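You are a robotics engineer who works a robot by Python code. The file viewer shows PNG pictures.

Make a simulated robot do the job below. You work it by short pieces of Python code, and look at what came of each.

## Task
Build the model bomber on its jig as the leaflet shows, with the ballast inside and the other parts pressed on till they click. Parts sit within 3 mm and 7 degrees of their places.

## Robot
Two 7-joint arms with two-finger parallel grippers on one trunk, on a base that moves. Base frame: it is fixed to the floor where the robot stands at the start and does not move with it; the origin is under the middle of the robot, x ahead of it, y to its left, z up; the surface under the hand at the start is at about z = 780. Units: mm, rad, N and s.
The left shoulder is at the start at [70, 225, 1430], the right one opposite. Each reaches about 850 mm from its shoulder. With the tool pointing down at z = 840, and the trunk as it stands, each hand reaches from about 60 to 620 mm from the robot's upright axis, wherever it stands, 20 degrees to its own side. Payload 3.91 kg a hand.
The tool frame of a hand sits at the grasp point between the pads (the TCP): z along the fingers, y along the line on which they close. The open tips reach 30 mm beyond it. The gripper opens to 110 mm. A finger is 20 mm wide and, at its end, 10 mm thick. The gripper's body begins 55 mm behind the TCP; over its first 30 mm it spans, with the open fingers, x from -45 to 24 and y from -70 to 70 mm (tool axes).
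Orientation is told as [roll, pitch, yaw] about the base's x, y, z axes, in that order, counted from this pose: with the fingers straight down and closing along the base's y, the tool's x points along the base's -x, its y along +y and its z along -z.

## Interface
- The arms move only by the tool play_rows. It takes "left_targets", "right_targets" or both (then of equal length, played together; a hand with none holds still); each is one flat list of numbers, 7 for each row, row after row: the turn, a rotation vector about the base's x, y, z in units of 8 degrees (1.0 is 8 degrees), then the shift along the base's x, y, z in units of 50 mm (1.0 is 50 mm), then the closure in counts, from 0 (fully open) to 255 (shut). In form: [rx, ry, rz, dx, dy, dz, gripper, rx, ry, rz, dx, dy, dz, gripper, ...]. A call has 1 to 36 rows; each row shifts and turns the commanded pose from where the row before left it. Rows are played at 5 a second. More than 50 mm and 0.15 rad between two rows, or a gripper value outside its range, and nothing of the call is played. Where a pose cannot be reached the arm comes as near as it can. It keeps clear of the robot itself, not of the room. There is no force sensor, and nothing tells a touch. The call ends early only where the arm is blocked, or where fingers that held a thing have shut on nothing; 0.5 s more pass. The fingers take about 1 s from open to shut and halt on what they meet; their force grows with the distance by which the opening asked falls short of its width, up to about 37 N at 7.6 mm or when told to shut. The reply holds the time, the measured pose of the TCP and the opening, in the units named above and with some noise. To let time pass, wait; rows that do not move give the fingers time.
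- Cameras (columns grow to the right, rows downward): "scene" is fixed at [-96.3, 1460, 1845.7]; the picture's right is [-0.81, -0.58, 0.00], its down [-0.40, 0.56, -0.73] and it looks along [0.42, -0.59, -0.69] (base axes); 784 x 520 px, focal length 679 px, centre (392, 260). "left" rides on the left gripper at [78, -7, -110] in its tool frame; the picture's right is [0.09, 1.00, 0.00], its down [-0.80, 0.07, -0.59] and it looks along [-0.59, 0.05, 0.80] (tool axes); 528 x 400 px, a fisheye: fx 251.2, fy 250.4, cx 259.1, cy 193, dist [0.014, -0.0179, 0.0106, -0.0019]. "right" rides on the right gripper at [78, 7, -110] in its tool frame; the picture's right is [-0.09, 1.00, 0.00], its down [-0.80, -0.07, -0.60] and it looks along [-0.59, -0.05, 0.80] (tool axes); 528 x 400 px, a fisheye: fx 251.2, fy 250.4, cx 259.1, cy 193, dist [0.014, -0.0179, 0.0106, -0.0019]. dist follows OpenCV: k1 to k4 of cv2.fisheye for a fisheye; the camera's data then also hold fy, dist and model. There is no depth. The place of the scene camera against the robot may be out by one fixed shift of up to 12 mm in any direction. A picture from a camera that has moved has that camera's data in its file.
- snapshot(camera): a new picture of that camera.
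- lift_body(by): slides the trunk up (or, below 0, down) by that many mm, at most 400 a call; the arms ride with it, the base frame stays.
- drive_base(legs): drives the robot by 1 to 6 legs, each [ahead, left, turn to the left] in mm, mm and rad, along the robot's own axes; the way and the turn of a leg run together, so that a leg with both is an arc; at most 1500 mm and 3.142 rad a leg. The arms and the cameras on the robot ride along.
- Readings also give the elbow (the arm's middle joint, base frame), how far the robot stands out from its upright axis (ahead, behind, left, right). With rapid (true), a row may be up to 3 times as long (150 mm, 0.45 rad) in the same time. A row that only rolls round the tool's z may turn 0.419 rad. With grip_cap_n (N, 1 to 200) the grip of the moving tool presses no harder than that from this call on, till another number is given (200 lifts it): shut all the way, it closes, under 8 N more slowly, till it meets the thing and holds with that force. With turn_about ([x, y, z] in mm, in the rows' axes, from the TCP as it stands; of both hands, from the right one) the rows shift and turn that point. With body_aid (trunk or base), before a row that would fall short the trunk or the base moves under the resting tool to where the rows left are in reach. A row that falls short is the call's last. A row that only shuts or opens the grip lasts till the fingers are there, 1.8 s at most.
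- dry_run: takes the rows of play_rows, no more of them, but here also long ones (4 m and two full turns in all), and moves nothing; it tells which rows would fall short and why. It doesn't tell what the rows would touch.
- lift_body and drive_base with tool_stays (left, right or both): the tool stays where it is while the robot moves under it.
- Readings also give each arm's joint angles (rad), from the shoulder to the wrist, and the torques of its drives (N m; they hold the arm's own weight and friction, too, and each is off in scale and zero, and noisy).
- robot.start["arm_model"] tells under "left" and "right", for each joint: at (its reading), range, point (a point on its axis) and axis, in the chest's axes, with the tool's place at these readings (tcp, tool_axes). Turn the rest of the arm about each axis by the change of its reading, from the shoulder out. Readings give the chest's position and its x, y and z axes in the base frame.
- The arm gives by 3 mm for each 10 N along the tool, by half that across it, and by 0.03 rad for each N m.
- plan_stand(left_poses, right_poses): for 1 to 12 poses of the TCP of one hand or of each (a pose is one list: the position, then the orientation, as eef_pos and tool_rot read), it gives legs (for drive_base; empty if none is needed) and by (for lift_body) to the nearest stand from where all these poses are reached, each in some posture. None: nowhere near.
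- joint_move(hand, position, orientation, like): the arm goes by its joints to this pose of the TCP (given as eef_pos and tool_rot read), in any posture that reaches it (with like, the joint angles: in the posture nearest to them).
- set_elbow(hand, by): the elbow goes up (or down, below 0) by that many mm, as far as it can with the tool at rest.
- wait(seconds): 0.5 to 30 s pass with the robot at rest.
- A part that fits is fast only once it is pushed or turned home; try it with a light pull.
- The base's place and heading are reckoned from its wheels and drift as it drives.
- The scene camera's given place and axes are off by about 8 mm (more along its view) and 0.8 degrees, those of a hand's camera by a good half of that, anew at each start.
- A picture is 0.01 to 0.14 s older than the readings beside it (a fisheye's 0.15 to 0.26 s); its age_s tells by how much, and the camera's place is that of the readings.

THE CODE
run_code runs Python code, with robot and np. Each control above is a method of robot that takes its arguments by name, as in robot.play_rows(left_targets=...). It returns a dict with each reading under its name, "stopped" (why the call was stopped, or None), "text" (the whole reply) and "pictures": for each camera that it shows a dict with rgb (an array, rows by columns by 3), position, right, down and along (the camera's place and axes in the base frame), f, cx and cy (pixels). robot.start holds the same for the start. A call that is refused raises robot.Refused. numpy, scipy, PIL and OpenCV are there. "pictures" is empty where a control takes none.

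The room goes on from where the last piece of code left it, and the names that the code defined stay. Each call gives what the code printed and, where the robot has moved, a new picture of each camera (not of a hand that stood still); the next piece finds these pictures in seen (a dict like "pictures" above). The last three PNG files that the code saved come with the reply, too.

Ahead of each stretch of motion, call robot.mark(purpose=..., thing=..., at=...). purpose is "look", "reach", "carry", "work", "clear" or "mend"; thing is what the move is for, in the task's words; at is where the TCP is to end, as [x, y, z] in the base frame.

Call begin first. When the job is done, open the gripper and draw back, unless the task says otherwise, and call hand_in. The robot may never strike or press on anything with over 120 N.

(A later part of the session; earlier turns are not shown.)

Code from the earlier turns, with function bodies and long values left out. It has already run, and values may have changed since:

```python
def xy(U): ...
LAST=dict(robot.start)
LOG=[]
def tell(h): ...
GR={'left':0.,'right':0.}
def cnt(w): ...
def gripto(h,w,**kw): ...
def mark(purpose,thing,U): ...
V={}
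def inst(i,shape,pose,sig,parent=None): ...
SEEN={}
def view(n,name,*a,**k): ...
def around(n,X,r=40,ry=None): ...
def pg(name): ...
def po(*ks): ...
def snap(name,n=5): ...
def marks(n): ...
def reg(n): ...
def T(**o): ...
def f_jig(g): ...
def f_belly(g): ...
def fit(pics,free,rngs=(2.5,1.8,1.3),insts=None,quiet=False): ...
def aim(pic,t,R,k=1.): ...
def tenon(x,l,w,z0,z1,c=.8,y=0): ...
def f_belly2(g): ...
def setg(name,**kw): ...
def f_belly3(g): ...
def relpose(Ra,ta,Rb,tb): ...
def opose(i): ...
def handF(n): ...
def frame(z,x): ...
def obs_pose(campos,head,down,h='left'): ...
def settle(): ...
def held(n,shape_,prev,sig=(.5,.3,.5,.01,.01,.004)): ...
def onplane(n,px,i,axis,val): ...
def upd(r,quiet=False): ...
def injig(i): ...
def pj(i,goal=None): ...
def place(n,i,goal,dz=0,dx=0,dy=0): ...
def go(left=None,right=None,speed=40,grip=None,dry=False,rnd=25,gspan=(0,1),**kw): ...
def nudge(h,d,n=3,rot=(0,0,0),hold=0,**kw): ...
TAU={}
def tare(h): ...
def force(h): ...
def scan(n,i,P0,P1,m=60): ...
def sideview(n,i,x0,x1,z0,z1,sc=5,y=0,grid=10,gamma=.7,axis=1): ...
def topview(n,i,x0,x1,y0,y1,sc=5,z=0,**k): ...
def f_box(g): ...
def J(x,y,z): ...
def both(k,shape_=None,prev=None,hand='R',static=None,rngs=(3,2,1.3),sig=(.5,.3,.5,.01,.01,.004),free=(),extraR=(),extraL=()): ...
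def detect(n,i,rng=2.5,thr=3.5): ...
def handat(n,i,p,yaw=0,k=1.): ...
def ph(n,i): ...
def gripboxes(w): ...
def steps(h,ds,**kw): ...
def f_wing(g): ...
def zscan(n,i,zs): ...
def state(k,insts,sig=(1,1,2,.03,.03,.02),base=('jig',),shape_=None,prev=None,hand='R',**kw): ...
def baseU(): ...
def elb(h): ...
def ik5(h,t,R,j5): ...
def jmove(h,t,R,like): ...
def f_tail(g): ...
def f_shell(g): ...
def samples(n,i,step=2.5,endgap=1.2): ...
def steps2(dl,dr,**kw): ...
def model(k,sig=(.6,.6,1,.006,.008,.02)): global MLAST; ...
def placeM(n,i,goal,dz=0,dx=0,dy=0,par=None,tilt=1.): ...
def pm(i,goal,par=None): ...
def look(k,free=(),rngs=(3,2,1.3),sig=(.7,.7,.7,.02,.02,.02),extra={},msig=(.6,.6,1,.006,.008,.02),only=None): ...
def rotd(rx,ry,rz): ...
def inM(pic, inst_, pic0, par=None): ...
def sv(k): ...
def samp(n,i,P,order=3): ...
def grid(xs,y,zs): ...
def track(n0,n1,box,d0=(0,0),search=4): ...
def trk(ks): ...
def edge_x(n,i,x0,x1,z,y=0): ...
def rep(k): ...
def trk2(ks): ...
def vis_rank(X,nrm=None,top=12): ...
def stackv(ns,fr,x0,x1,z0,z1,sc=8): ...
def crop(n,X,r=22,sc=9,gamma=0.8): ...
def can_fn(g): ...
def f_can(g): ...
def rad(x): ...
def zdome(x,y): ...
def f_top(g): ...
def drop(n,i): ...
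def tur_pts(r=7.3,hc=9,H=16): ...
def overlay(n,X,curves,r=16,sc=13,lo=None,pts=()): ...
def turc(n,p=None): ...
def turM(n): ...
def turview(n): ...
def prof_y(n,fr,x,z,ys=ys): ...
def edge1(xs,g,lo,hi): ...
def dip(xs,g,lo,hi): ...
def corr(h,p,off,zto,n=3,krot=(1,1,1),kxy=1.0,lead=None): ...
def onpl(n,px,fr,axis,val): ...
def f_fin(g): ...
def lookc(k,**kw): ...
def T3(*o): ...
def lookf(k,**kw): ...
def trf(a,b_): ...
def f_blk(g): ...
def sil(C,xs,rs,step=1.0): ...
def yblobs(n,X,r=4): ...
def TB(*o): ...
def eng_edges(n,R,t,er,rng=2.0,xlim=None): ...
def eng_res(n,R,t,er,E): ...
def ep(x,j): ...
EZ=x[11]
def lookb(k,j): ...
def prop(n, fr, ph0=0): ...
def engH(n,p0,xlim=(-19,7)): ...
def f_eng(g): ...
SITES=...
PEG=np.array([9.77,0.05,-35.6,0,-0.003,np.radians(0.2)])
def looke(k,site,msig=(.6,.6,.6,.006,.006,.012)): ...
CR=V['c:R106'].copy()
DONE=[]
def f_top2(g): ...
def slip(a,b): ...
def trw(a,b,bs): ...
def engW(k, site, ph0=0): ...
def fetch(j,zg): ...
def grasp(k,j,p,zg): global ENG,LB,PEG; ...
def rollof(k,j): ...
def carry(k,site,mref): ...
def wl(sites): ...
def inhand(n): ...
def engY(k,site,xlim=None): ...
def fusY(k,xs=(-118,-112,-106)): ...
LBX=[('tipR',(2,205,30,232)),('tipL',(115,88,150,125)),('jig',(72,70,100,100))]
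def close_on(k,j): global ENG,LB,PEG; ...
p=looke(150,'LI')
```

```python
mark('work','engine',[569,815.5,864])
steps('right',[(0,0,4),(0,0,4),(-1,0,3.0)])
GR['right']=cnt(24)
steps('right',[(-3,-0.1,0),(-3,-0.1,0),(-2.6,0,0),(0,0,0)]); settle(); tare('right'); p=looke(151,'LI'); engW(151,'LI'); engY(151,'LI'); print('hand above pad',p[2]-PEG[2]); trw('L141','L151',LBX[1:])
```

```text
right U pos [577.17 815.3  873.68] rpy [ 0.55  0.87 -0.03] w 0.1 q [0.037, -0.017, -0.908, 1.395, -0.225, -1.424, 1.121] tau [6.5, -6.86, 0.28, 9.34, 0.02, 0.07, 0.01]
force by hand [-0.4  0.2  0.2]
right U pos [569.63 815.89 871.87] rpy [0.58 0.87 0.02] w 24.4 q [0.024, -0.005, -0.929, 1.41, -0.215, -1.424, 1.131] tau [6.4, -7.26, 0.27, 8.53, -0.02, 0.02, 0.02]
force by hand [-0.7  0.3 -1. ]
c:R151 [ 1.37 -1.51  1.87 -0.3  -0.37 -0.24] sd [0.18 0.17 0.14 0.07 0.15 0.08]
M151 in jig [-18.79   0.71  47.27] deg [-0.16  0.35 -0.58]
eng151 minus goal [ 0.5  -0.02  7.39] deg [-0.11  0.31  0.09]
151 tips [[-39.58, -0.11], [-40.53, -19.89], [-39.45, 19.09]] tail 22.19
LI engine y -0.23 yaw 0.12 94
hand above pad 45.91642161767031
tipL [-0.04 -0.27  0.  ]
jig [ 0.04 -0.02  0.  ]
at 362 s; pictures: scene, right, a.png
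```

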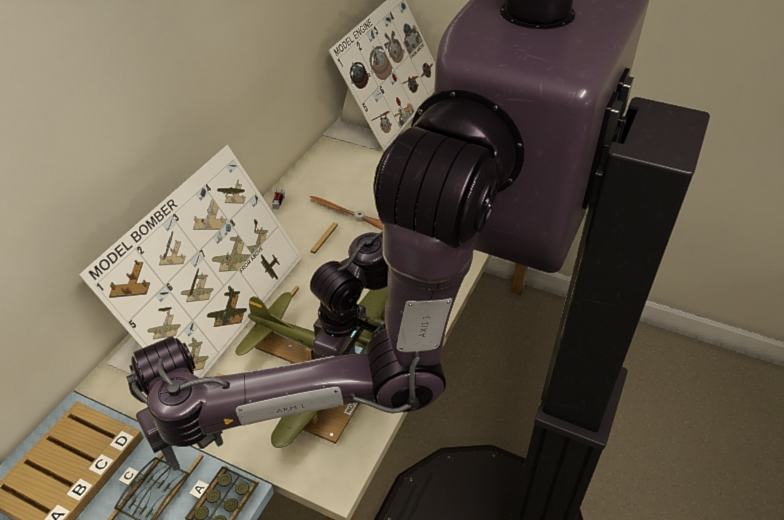

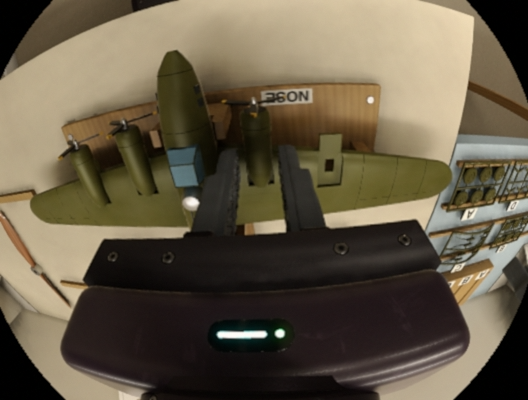

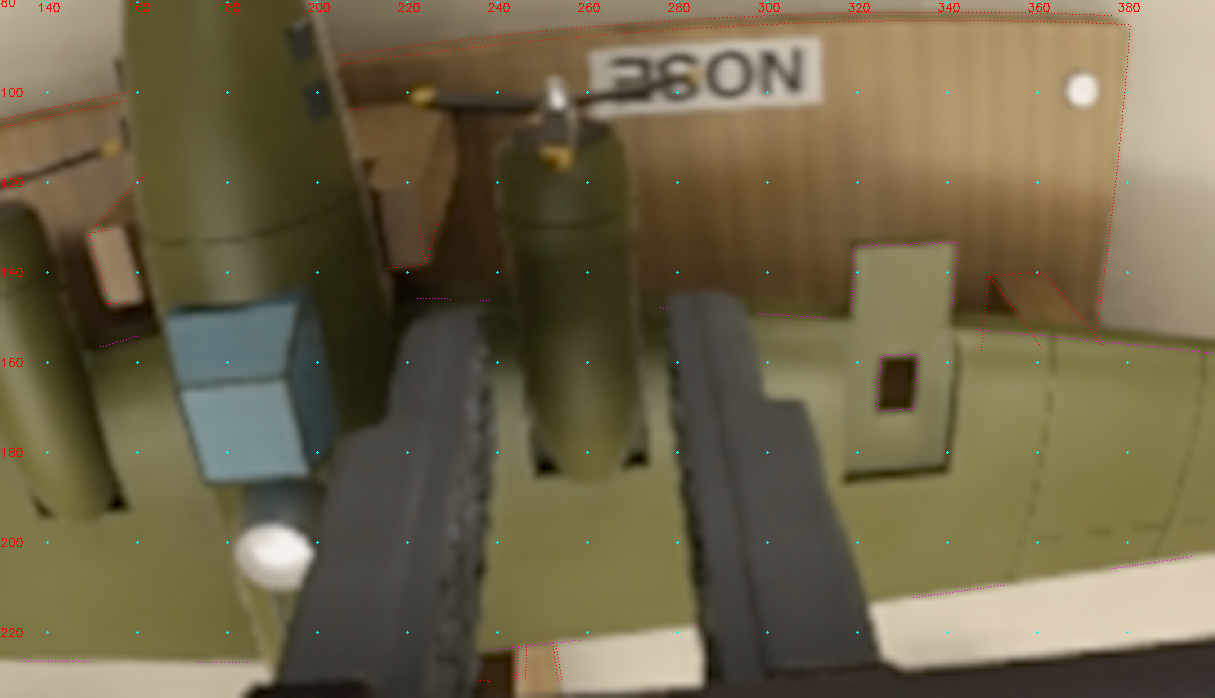

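```python
steps('right',[(-0.3,-0.1,-3),(0,0,-3),(0,0,-2.1)]); settle(); p=looke(152,'LI'); engW(152,'LI'); print('hand above pad',p[2]-PEG[2])
```

```text
right U pos [568.68 814.85 865.5 ] rpy [ 0.41  0.71 -0.02] w 24.4 q [0.031, -0.007, -0.932, 1.384, -0.211, -1.403, 1.129] tau [6.78, -7.85, 0.69, 8.59, -0.17, 0.03, -0.03]
force by hand [ 0.1  0.3 -0. ]
c:R152 [ 2.81 -1.05  0.83  0.08 -0.3  -0.1 ] sd [0.17 0.15 0.14 0.07 0.14 0.07]
M152 in jig [-18.8    0.54  47.27] deg [-0.11  0.23 -0.59]
eng152 minus goal [ 1.   -0.31  0.29] deg [0.07 0.33 0.2 ]
152 tips [[-39.56, -0.16], [-39.15, -19.86], [-39.46, 19.38]] tail 22.26
hand above pad 38.8183975363299
at 364 s; pictures: scene, right, a.png
```

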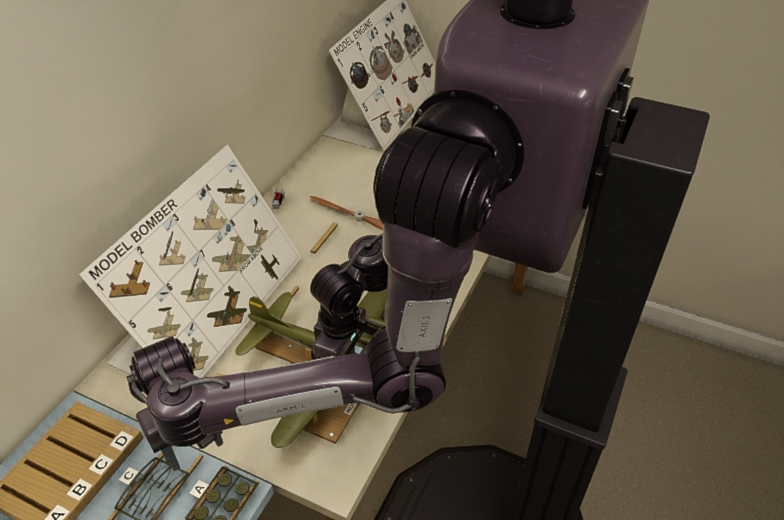

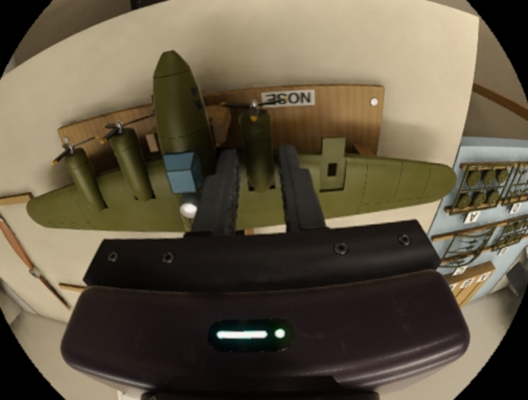

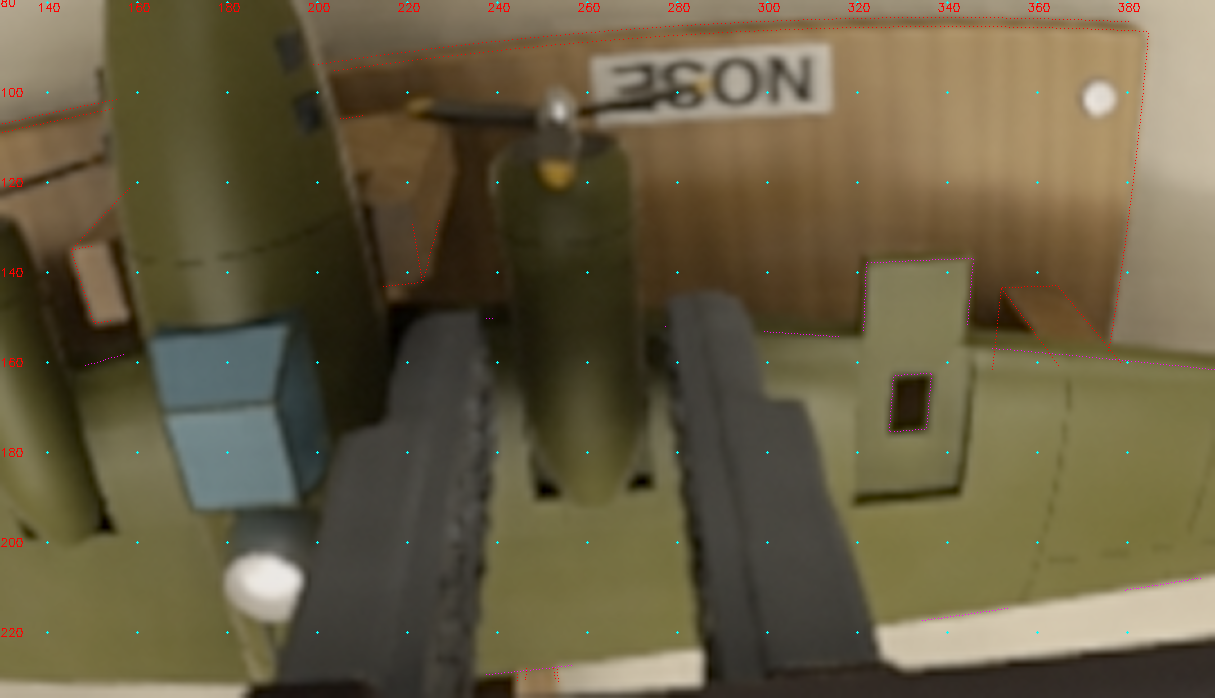

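```python
steps('right',[(-0.7,0.1,-1.4)])
gripto('right',0,grip_cap_n=14); settle(); p=looke(153,'LI'); engW(153,'LI'); print('hand above pad',p[2]-PEG[2]); tell('right')
w_=[v for k_,v in LAST.items() if 'right' in k_ and ('open' in k_ or 'width' in k_)]; print(w_)
if not w_ or w_[0]>15:
    steps('right',[(0,0,1.3),(0,0,1.4)]); settle(); p=looke(154,'LI',msig=(.6,.6,2,.02,.01,.012)); slip('R153','R154'); trw('L153','L154',LBX[1:]); engW(154,'LI'); print('hand above pad',p[2]-PEG[2])
```

```text
right U pos [569.14 815.66 864.48] rpy [ 0.57  0.79 -0.01] w 24.4 q [0.031, -0.007, -0.935, 1.381, -0.209, -1.398, 1.131] tau [6.63, -6.64, 0.26, 8.78, 0.0, -0.18, 0.04]
force by hand [-0.3 -1.   0.5]
right U pos [569.   814.59 864.98] rpy [ 0.39  0.96 -0.14] w 16.6 q [0.033, -0.01, -0.935, 1.377, -0.208, -1.401, 1.129] tau [5.92, -7.28, 0.01, 9.14, -0.12, 0.5, 0.01]
c:R153 [ 1.83 -1.14  0.72  0.09 -0.27 -0.04] sd [0.17 0.15 0.13 0.07 0.14 0.07]
M153 in jig [-19.13   0.57  47.1 ] deg [-0.1   0.32 -0.6 ]
eng153 minus goal [ 0.27 -0.1  -0.88] deg [0.15 0.56 0.11]
153 tips [[-39.56, -0.27], [-39.07, -19.81], [-39.36, 18.9]] tail 21.97
hand above pad 37.65091663587982
right U pos [568.92 815.18 864.63] rpy [ 0.5   0.98 -0.17] w 16.6 q [0.03, -0.01, -0.93, 1.377, -0.209, -1.401, 1.127] tau [6.17, -7.94, 0.45, 8.18, -0.2, 0.22, -0.03]
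[16.6]
right U pos [569.68 815.22 867.72] rpy [ 0.64  1.36 -0.29] w 16.6 q [0.023, -0.014, -0.918, 1.386, -0.215, -1.408, 1.122] tau [7.33, -8.38, -0.19, 9.49, -0.06, 0.01, 0.0]
force by hand [-0.4  0.4  2.4]
c:R154 [ 1.13 -1.38 -0.46  0.18 -0.31  0.08] sd [0.19 0.14 0.14 0.06 0.16 0.07]
M154 in jig [-19.05   0.56  47.43] deg [ 0.58  0.92 -0.72]
eng154 minus goal [ 0.11 -0.28 -0.39] deg [-0.34  0.28  0.19]
slip [0.22 0.2  0.09]
tipL [-1.12  1.2   0.01]
jig [-0.06 -0.05  0.  ]
154 tips [[-39.72, -0.64], [-39.03, -20.06], [-39.6, 19.13]] tail 22.2
hand above pad 38.14199494322718
at 368 s; pictures: scene, right, a.png
```

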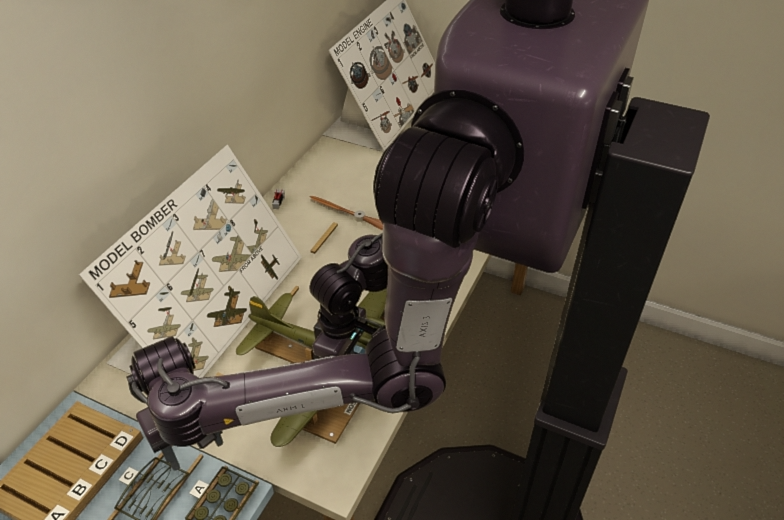

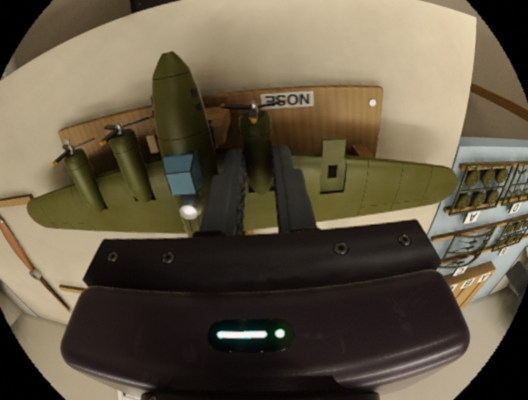

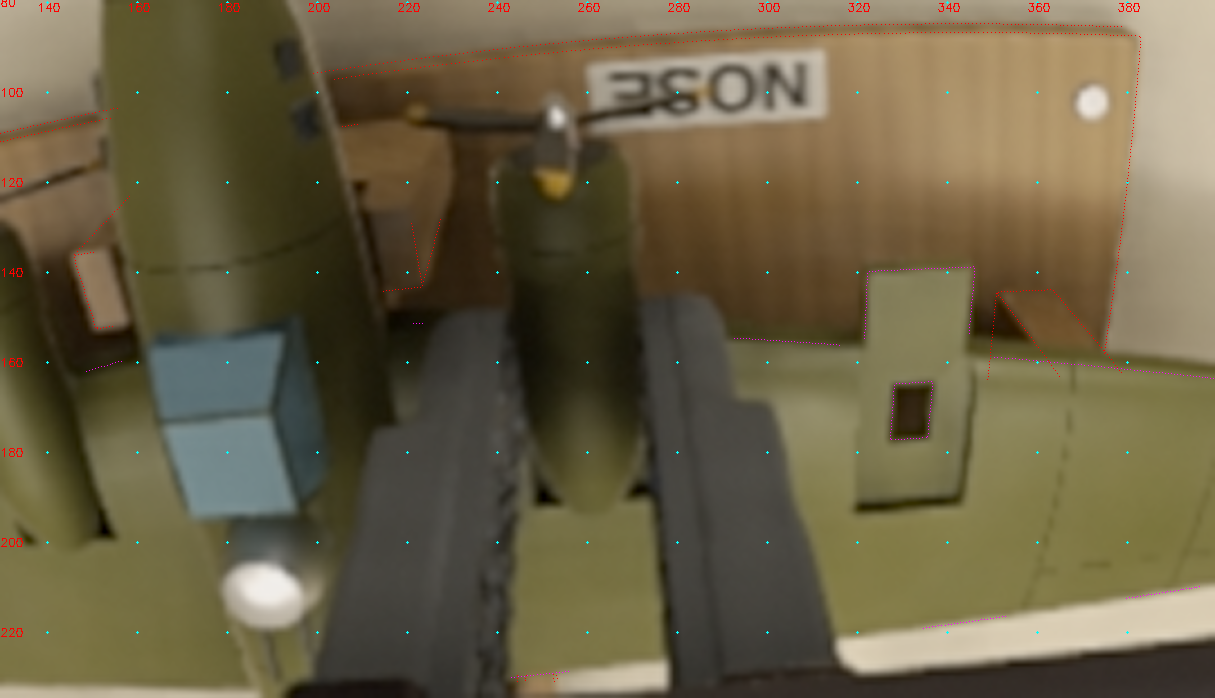

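```python
steps('right',[(0,0,-1.2),(0,0,-1.1)])
mark('clear','engine',[569,815,865]); gripto('right',25); settle(); DONE.append('LI')
MLAST='M152'; p=looke(155,'LI'); engW(155,'LI')
fetch(3,37.9)
LB='R135'; p=lookb(156,3); LB='R156'
view('R156','a.png',(130,60,400,235),4.5,gamma=0.7)
```

```text
right U pos [570.85 812.7  864.71] rpy [ 0.69  1.14 -0.23] w 16.6 q [0.024, -0.01, -0.922, 1.384, -0.213, -1.403, 1.122] tau [6.84, -7.16, 0.06, 9.26, 0.0, -0.01, 0.07]
force by hand [-0.1 -0.2  1.1]
right U pos [570.48 812.52 864.77] rpy [ 0.61  1.17 -0.23] w 24.7 q [0.024, -0.01, -0.922, 1.384, -0.211, -1.405, 1.122] tau [6.29, -6.75, 0.79, 9.03, -0.21, -0.03, -0.02]
c:R155 [ 0.44  0.63  1.69 -0.   -0.33 -0.04] sd [0.17 0.15 0.14 0.06 0.14 0.07]
M155 in jig [-18.71   0.26  47.09] deg [-0.05  0.27 -0.75]
eng155 minus goal [-0.14 -0.97  0.1 ] deg [0.11 0.74 0.2 ]
155 tips [[-39.59, -0.09], [-39.01, -19.88], [-39.38, 18.92]] tail 22.1
right U pos [522.84 180.4  837.53] rpy [ 0.13 -0.25  0.21] w 27.6 q [-0.183, 0.274, 0.888, 1.197, -0.881, -1.147, -0.059] tau [3.39, 8.97, 2.93, 7.78, -0.06, -0.1, 0.01]
c:R156 [ 3.23 -0.16  1.33  0.02 -0.05 -0.05] sd [0.31 0.27 0.6  0.19 0.21 0.11]
hand at engine [-7.04  1.2  40.84] [ 0.12 -0.3   0.26]
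at 377 s; pictures: scene, right, a.png
```

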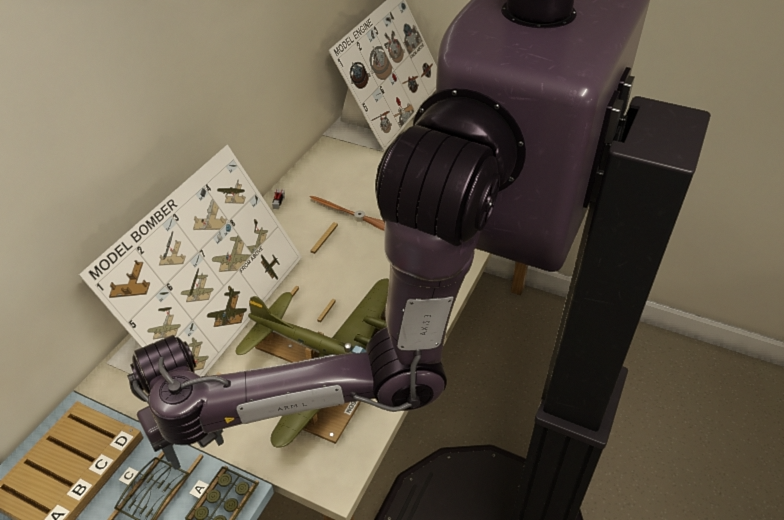

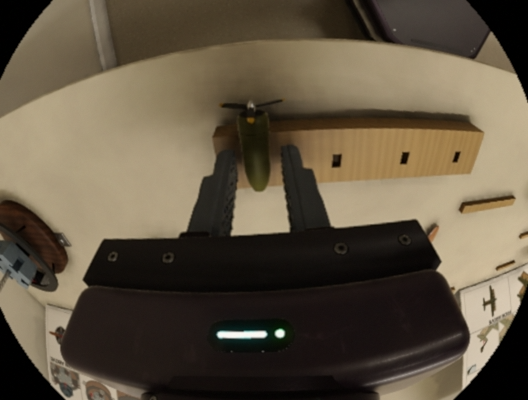

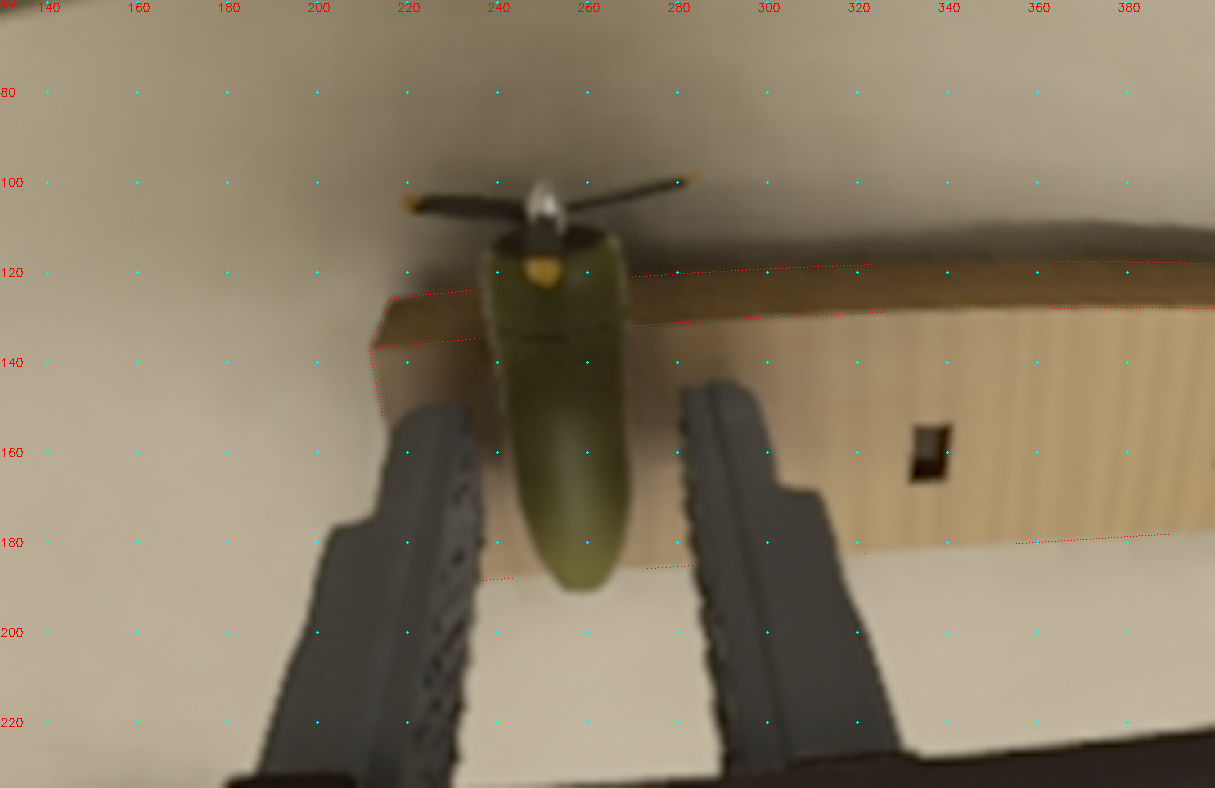

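```python
def engHz(n):
    Rh,th=handF(n); fr=(Rh,th+Rh@(np.array([9.76,0,-37.65])-[3,0,0])); px=prop(n,fr)
    P=np.array([onpl(n,q,fr,2,EZ+22.2*np.sin(a)) for q,a in zip(px,np.radians([90,210,330]))])
    xs=np.arange(10,30,0.05); g=samp(n,fr,np.c_[xs,0*xs,0*xs+EZ])[:,2]
    t=edge1(xs,g,17,25)
    print(n,'top',np.round(P[0,:2],2),'low',np.round(P[1:,:2].mean(0),2),'span',round(P[2,1]-P[1,1],2),'tail',round(t,2),'len',round(t-P[0,0],2))
steps('right',[(0.3,-0.7,-1.2,0,0.15,-0.1),(0.2,-0.4,-1.2,0,0.15,-0.1)]); settle(); p=lookb(157,3); LB='R157'
for n in ['R135','R136','R137','R138','R141','R144','R152','R153','R154','R156','R157']:
    try: engHz(n)
    except Exception as e: print(n,e)
```

```text
right U pos [524.07 179.   835.52] rpy [ 0.04  0.13 -0.19] w 27.6 q [-0.182, 0.281, 0.874, 1.183, -0.862, -1.145, -0.059] tau [2.98, 9.49, 2.94, 7.54, -0.12, 0.06, -0.03]
force by hand [-4.3 -8.3  8.6]
c:R157 [ 2.33  0.39  0.75 -0.02 -0.07 -0.07] sd [0.3  0.27 0.59 0.19 0.21 0.11]
hand at engine [-6.73  0.59 38.27] [-0.02  0.05 -0.13]
R135 top [-41.82   0.22] low [-41.26  -0.1 ] span 37.49 tail 18.23 len 60.05
R136 top [-41.37   0.51] low [-40.93   0.12] span 38.18 tail 20.35 len 61.72
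R137 top [-40.25   0.49] low [-40.13  -0.15] span 38.51 tail 21.5 len 61.75
R138 top [-40.14   0.38] low [-40.07  -0.18] span 38.57 tail 21.51 len 61.65
R141 top [-39.66   0.01] low [-37.11  -0.21] span 38.62 tail 21.48 len 61.13
R144 top [-40.24  -0.17] low [-39.78  -0.34] span 39.05 tail 21.82 len 62.06
R152 top [-41.1    0.53] low [-40.65   0.04] span 38.92 tail 20.44 len 61.54
R153 top [-40.12   0.14] low [-39.52  -0.48] span 38.66 tail 21.8 len 61.93
R154 top [-40.09  -0.21] low [-39.57  -0.15] span 39.08 tail 21.73 len 61.82
R156 top [-40.5   -0.77] low [-40.67  -1.11] span 37.49 tail 19.19 len 59.68
R157 top [-40.16  -0.49] low [-40.09  -0.57] span 38.39 tail 21.44 len 61.6
at 378 s; pictures: scene, right
```

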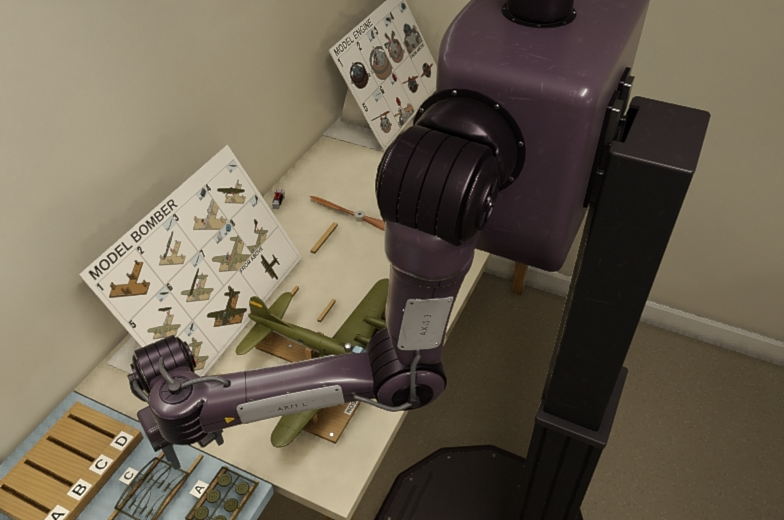

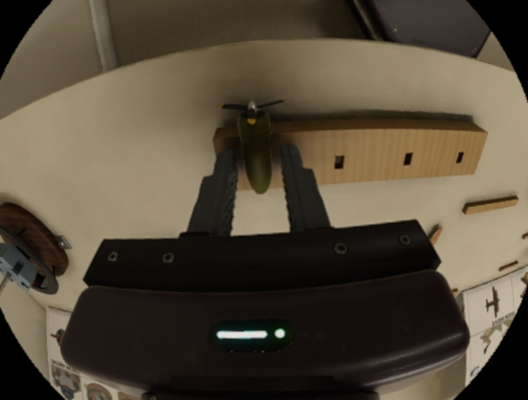

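```python
tare('right'); GR['right']=cnt(0); steps('right',[(0,-0.35,0)],grip_cap_n=22)
close_on(158,3); engHz('R158'); engHz('R159'); inhand('R159'); view('R159','a.png',(180,80,340,215),6,gamma=0.7) if 'R159' in SEEN else None
```

```text
right U pos [524.36 179.66 834.82] rpy [ 0.1   0.35 -0.15] w 16.3 q [-0.178, 0.283, 0.874, 1.182, -0.862, -1.148, -0.058] tau [4.4, 8.79, 2.57, 7.97, -0.26, -0.06, 0.02]
force by hand [0.3 1.6 1.8]
right U pos [524.62 179.63 834.8 ] rpy [ 0.11  0.36 -0.15] w 16.3 q [-0.178, 0.283, 0.874, 1.182, -0.864, -1.15, -0.058] tau [3.66, 9.0, 2.38, 7.75, -0.09, 0.13, -0.03]
c:R158 [ 2.22 -0.36  0.98  0.06  0.01 -0.09] sd [0.3  0.27 0.63 0.2  0.21 0.11]
hand at engine [-6.1   0.35 37.79] [ 0.12  0.35 -0.15]
engine in hand y -0.16 yaw -0.22 rms 0.55 n 48
roll [-0.149 -1.772]
[  9.328  -0.327 -37.749  -0.028  -0.006   0.002]
right U pos [523.2  179.53 837.6 ] rpy [ 0.09  0.51 -0.13] w 16.3 q [-0.178, 0.281, 0.878, 1.187, -0.869, -1.155, -0.054] tau [4.71, 8.6, 3.01, 8.29, -0.26, 0.03, 0.09]
force by hand [0.6 1.5 2.4]
slip [-0.07  0.02  0.  ]
right U pos [523.27 179.49 837.69] rpy [ 0.09  0.52 -0.14] w 16.3 q [-0.178, 0.281, 0.878, 1.187, -0.869, -1.157, -0.054] tau [4.7, 9.41, 2.63, 7.99, -0.2, 0.21, 0.03]
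R158 top [-40.02   1.01] low [-39.86  -0.1 ] span 38.23 tail 21.62 len 61.64
R159 top [-40.02   0.85] low [-39.85  -0.11] span 38.2 tail 21.6 len 61.62
R159 hub [-39.45   0.2 ] roll -1.65 [  0.84 -19.22  19.  ]
at 381 s; pictures: scene, right
```

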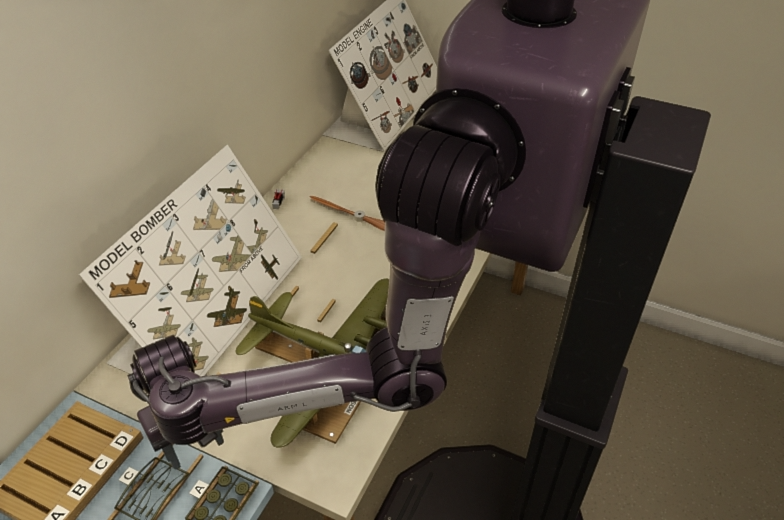

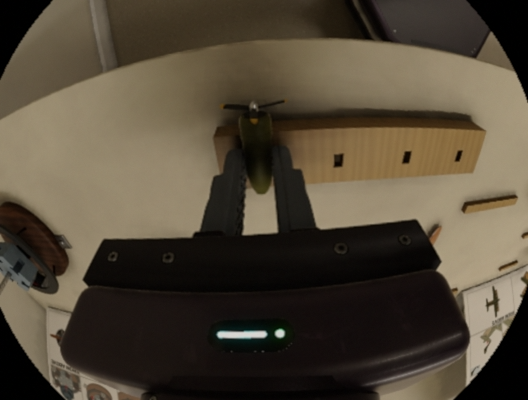

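```python
PEG=np.array([9.6,0.15,-37.9,-0.014,-0.003,0.002])
carry(159,'LO','wingM155'); wl(DONE+['LO']); MLAST='M155'; p=looke(160,'LO'); fusY(160); engY(160,'LI'); engW(160,'LI'); slip('R159','R160')
```

```text
[577.936 863.009 878.78 ]
right U pos [579.94 861.91 877.83] rpy [ 0.42  0.24 -0.05] w 16.3 q [0.712, -0.161, -1.569, 1.045, -1.171, -0.782, 2.595] tau [11.65, -7.18, 4.95, 5.74, 0.03, 0.05, -0.04]
8
c:R160 [ 0.04 -2.23  1.29  0.09  0.11  0.24] sd [0.21 0.13 0.18 0.07 0.14 0.07]
M160 in jig [-19.98  -0.5   48.23] deg [-0.27 -0.12 -0.82]
eng160 minus goal [ 2.89 -3.06 13.15] deg [-0.03  0.29  0.72]
fuselage y [np.float64(-0.97), np.float64(-0.36), np.float64(0.64)] canopy y 0.18
LI engine y -0.12 yaw 0.80 97
160 tips [[-38.47, -1.36], [-38.5, -20.56], [-38.68, 19.16]] tail 22.28
slip [ 0.11 -0.03  0.14]
at 391 s; pictures: scene, right, a.png
```

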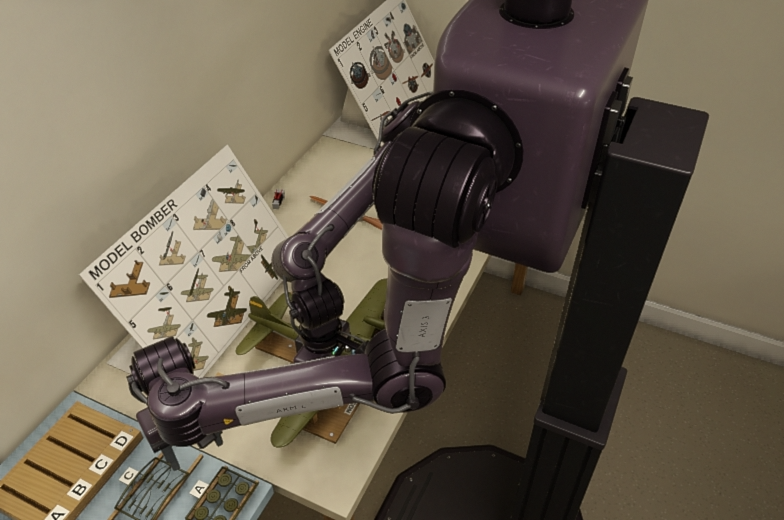

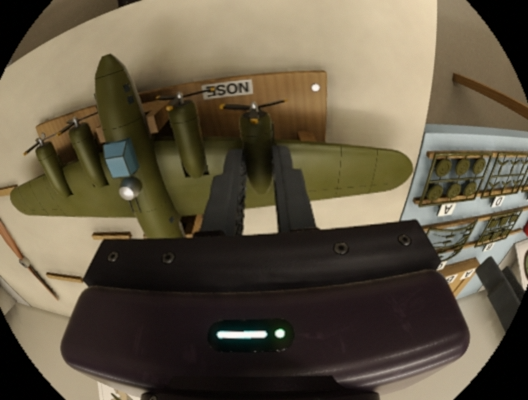

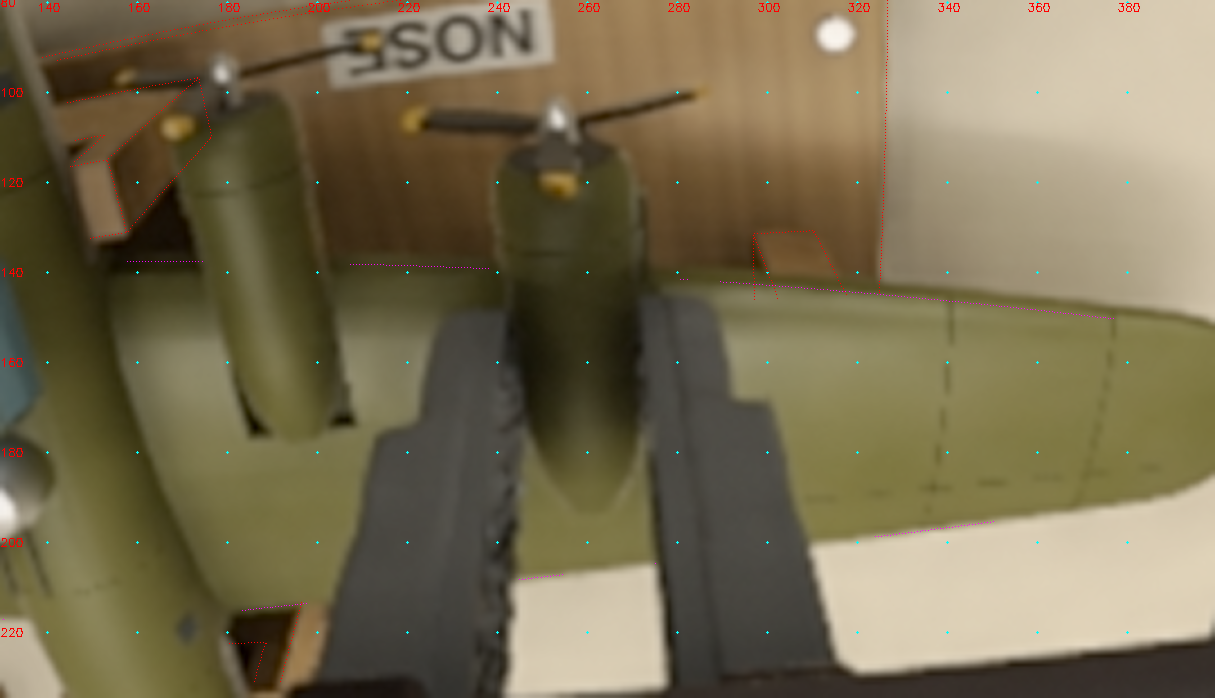

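```python
trw('L155','L160',LBX)
def lookf(k,site,ref='M155',new=True):
    global MLAST
    n='R%d'%k
    if new: snap(n); snap('L%d'%k)
    MLAST=ref; o=model(k,(.01,.01,.01,1e-4,1e-4,1e-4)); i='eng%d'%k
    inst(i,'eng',PEG,[.1]*3+[.001]*3,'t:'+n)
    SEEN[n]=['jig']+[j for j in o if j!='jig']+[i]; SEEN['L%d'%k]=[]
    V['c:'+n]=CR.copy()
    fit([n],['c:'+n],rngs=(5,3,2,1.3),quiet=True)
    CR[:]=V['c:'+n]; po('c:'+n); pj('M%d'%k)
    view(n,'a.png',(100,60,420,235),4,gamma=0.7)
    return pm(i,SITES[site],par='wingM%d'%k)
p=lookf(160,'LO',new=False); fusY(160); engY(160,'LI'); engW(160,'LI')
for k in (151,152,155,160):
    for s in ('RI','RO'):
        try: print(s,end=' '); engW(k,s)
        except Exception as e: print(e)
```

```text
tipR [11.47 -7.68  0.27]
tipL [-0.07 -0.03  0.  ]
jig [-0.05  0.09  0.02]
c:R160 [ 0.23 -2.19  1.3   0.1  -0.04  0.04] sd [0.16 0.13 0.15 0.06 0.12 0.05]
M160 in jig [-18.71   0.26  47.09] deg [-0.05  0.27 -0.75]
eng160 minus goal [ 1.99 -3.71 13.6 ] deg [-0.25 -0.24  0.45]
fuselage y [np.float64(-0.83), np.float64(-0.74), np.float64(-0.01)] canopy y -0.71
LI engine y -0.80 yaw 0.17 93
160 tips [[-39.68, -1.76], [-39.49, -21.14], [-39.52, 18.67]] tail 21.69
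RI 151 tips [[-39.7, 0.87], [-47.05, -15.3], [-39.79, 19.08]] tail 21.74
RO 151 tips [[-40.43, 1.64], [-41.73, -18.66], [-40.13, 19.59]] tail 21.45
RI 152 tips [[-39.86, 0.94], [-39.83, -19.65], [-39.7, 18.56]] tail 21.65
RO 152 tips [[-40.35, 2.17], [-42.84, -17.14], [-40.05, 18.39]] tail 21.49
RI 155 tips [[-40.15, 0.76], [-39.29, -19.6], [-39.7, 18.29]] tail 21.75
RO 155 tips [[-40.25, 1.53], [-43.26, -17.61], [-40.1, 19.63]] tail 21.25
RI 160 tips [[-39.24, 0.08], [-43.56, -19.42], [-38.85, 9.92]] tail 21.08
RO 160 tips [[-39.83, 1.22], [-46.15, -7.4], [-37.51, 14.74]] tail 20.88
at 391 s; pictures: a.png
```

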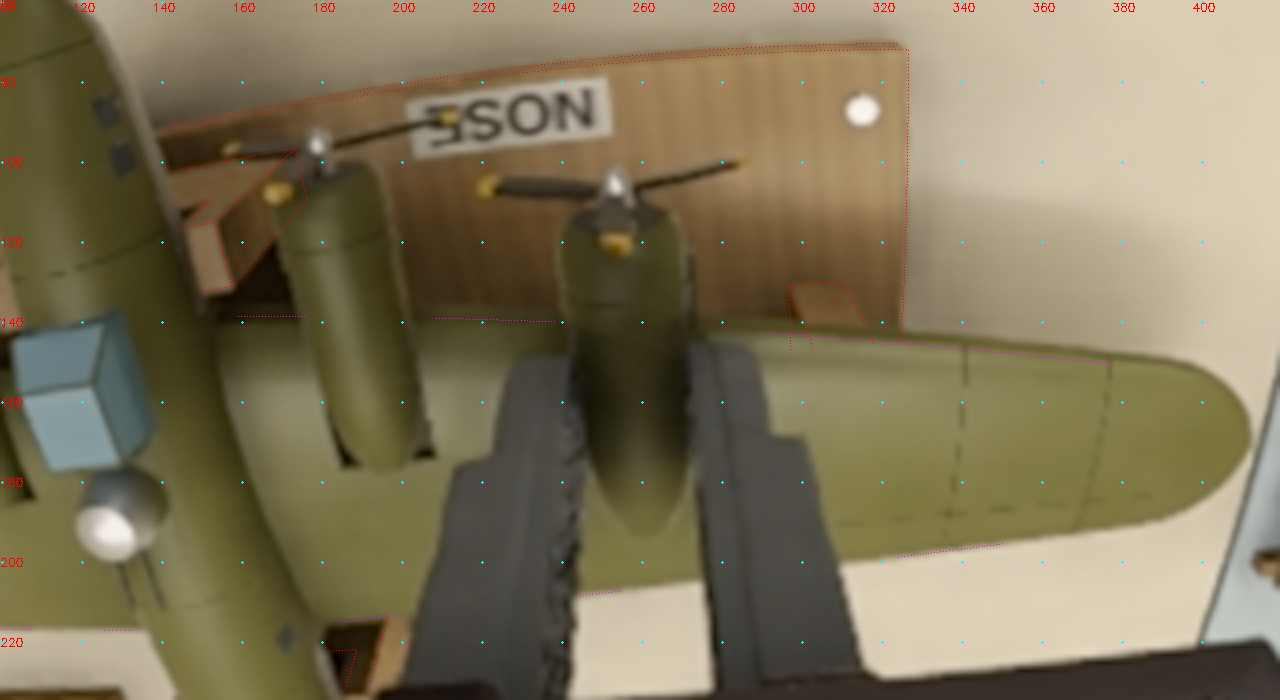

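```python
def sitefr(k,site='LO'):
    Rw,tw=opose('wingM%d'%k); return (Rw,tw+Rw@np.array(SITES[site][:3]))
def ortho(k,z,xr=(-30,75),yr=(-75,125),s=6):
    xs=np.arange(xr[0],xr[1],1/s); ys=np.arange(yr[0],yr[1],1/s); X,Y=np.meshgrid(xs,ys,indexing='ij')
    return np.array([samp('R%d'%k,sitefr(k),np.c_[X[i],Y[i],0*Y[i]+z]) for i in range(len(xs))])
from PIL import Image
A=ortho(155,1.5); B=ortho(160,1.5); print(A.shape,A.max())
im=np.vstack([A,B]); im=(np.clip(im/ (255 if im.max()>2 else 1),0,1)**0.65*255).astype(np.uint8).copy()
for y in range(-70,125,10): im[::6,int((y+75)*6)]=(0,255,255)
Image.fromarray(im).save('b.png')
```

```text
(630, 1200, 3) 210.40644327902774
at 391 s; pictures: b.png
```

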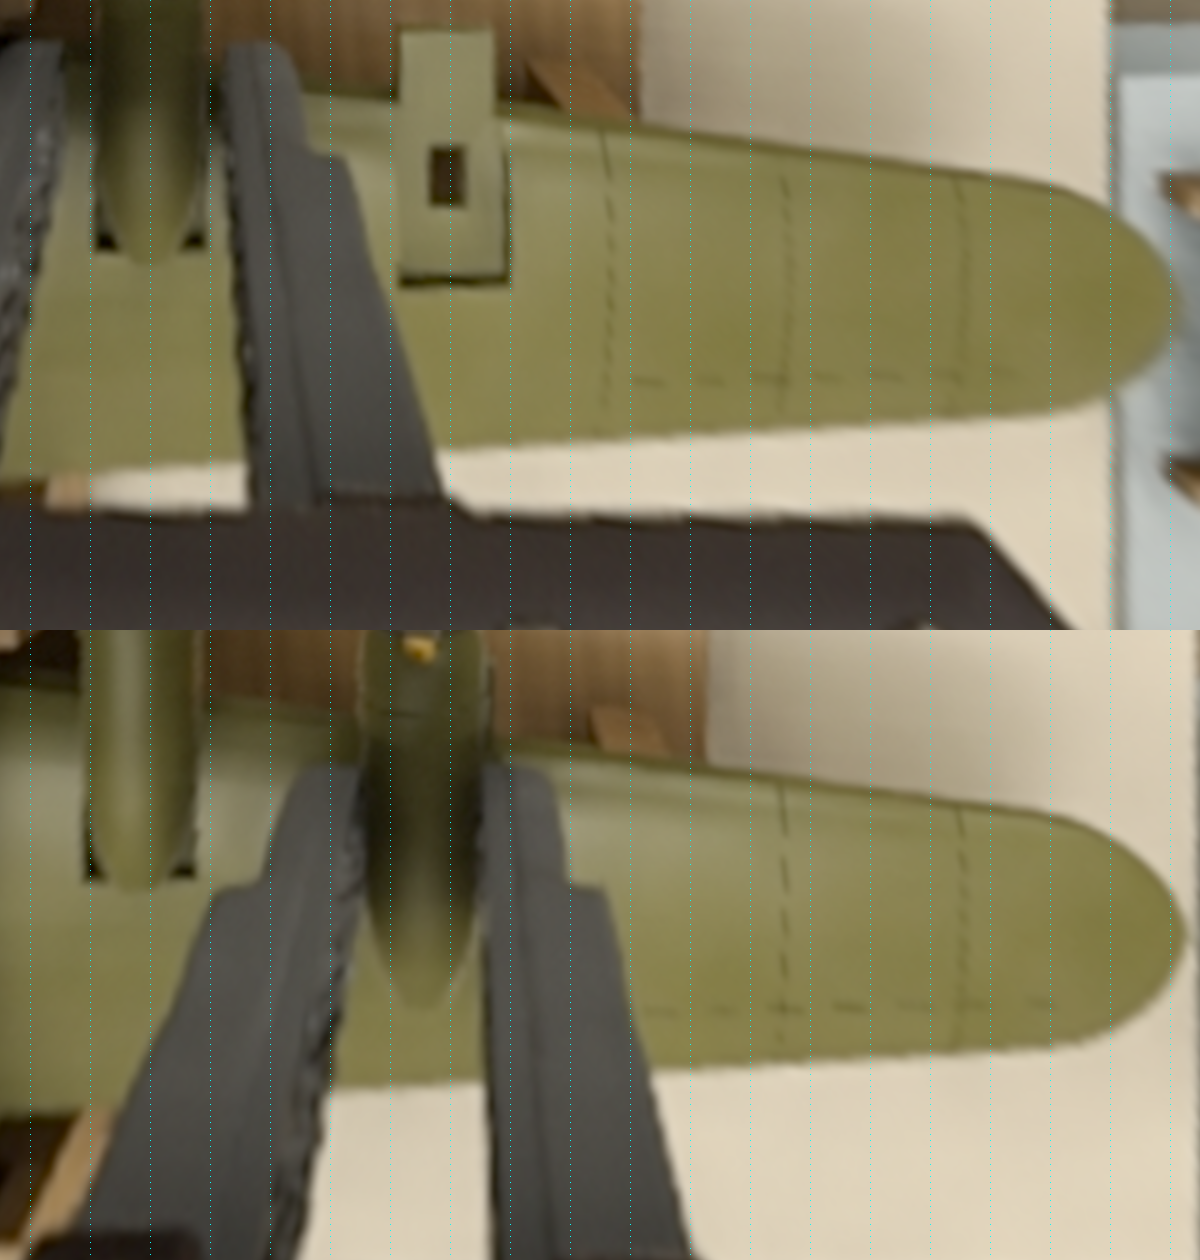

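```python
def marks(k):
    n='R%d'%k; fr=sitefr(k); ys=np.arange(-64,-36,0.05)
    g=np.mean([samp(n,fr,np.c_[0*ys+x,ys,0*ys+4.2])[:,1] for x in np.arange(8.0,9.1,0.25)],0)
    a=edge1(ys,g,-61.5,-57.5); b=edge1(ys,g,-43,-39)
    o=[]
    for y0,z in ((56,1.6),(86,0.6)):
        ys=np.arange(y0-4,y0+4,0.05); g=np.mean([samp(n,fr,np.c_[0*ys+x,ys,0*ys+z])[:,1] for x in np.arange(6,24,0.5)],0)
        g=np.polyval(np.polyfit(ys,g,1),ys)-g; g=np.clip(g-0.4*g.max(),0,None); o.append((g*ys).sum()/g.sum())
    xs=np.arange(5,15,0.05); g=np.mean([samp(n,fr,np.c_[xs,0*xs+y,0*xs+4.2])[:,1] for y in (a+1,a+1.5,a+2,b-1,b-1.5,b-2)],0)
    print(k,'recess y %.2f (%.2f %.2f) x %.2f lines %.2f %.2f'%((a+b)/2,a,b,edge1(xs,g,8.8,12),*o))
for k in (151,152,155,160): marks(k)
p[1]+=0.85
corr('right',p,PEG[:3],8.3,n=4,krot=(0,.5,.7),kxy=0.9,lead=2); tare('right'); p=lookf(161,'LO'); marks(161); engY(161,'LI'); trw('L155','L161',LBX[1:])
```

```text
151 recess y -49.90 (-59.00 -40.80) x 9.70 lines 56.11 86.20
152 recess y -49.87 (-59.04 -40.70) x 9.80 lines 56.23 86.50
155 recess y -49.89 (-59.05 -40.73) x 9.93 lines 56.34 86.48
160 recess y -50.82 (-60.02 -41.61) x 9.92 lines 55.69 85.93
corr [-1.71  2.63 -5.28] [ 0.    0.12 -0.31]
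right U pos [576.11 864.14 874.75] rpy [ 0.39  0.37 -0.59] w 16.3 q [0.705, -0.173, -1.573, 1.028, -1.159, -0.784, 2.594] tau [11.49, -7.43, 4.98, 6.12, 0.04, -0.07, -0.03]
force by hand [ 1.7  2.5 18.6]
c:R161 [ 1.72 -1.44  1.56  0.1  -0.13  0.09] sd [0.16 0.13 0.16 0.07 0.12 0.05]
M161 in jig [-18.71   0.26  47.09] deg [-0.05  0.27 -0.75]
eng161 minus goal [-0.39 -0.98 10.88] deg [-0.25 -0.21 -0.03]
161 recess y -50.97 (-60.16 -41.78) x 10.07 lines 55.73 85.96
LI engine y -0.73 yaw 0.37 98
tipL [-0.06  0.    0.  ]
jig [-0.04  0.12  0.02]
at 393 s; pictures: scene, a.png
```

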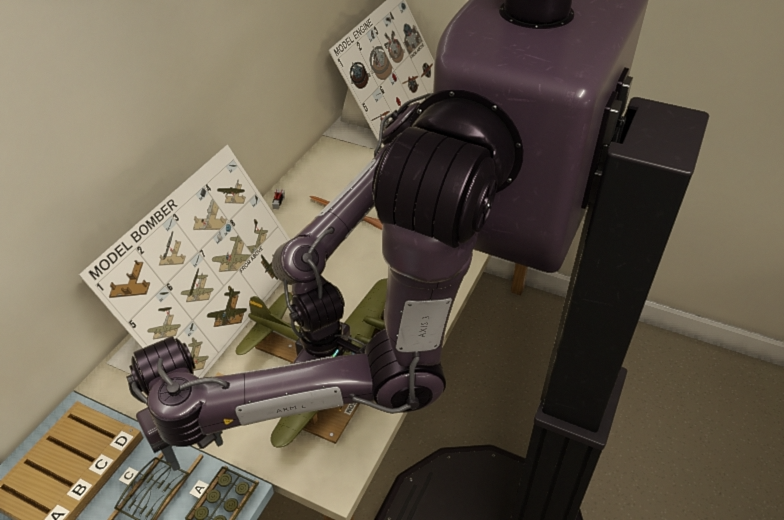

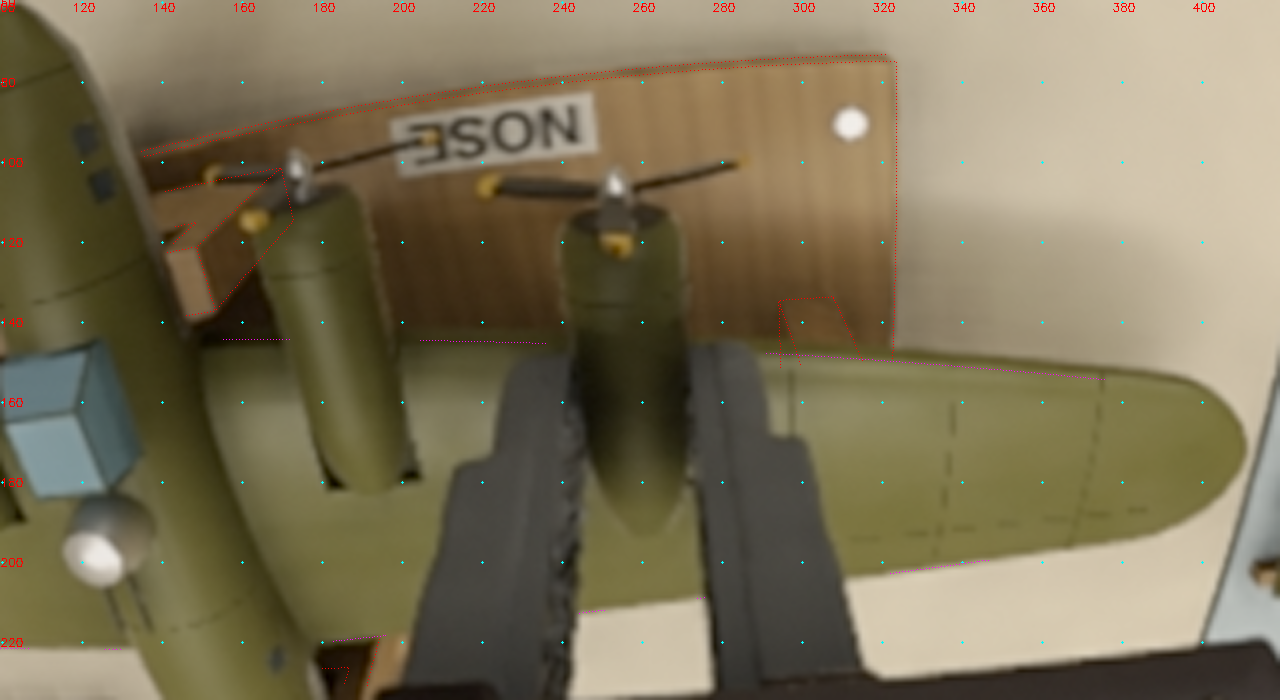

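```python
steps('right',[(0.45,0.15,-1.5),(0,0,-1.5),(0,0,-1.5),(0,0,-1.4)]); settle(); p=lookf(162,'LO'); marks(162); slip('R161','R162'); trw('L155','L162',LBX[1:])
```

```text
right U pos [576.89 866.35 867.63] rpy [ 0.37  0.39 -0.54] w 16.3 q [0.7, -0.18, -1.581, 1.002, -1.134, -0.775, 2.571] tau [12.36, -8.01, 4.95, 5.74, 0.03, 0.06, -0.06]
force by hand [ 0.2  0.4 -0.1]
c:R162 [ 1.6  -3.13  2.06  0.04 -0.1  -0.01] sd [0.14 0.12 0.15 0.07 0.12 0.05]
M162 in jig [-18.71   0.26  47.09] deg [-0.05  0.27 -0.75]
eng162 minus goal [ 0.41 -0.37  4.46] deg [-0.33 -0.17 -0.11]
162 recess y -50.88 (-59.92 -41.84) x 10.20 lines 55.75 86.08
slip [-0.03  0.09  0.02]
tipL [-0.   0.1  0. ]
jig [0.01 0.18 0.03]
at 394 s; pictures: scene, right, a.png
```

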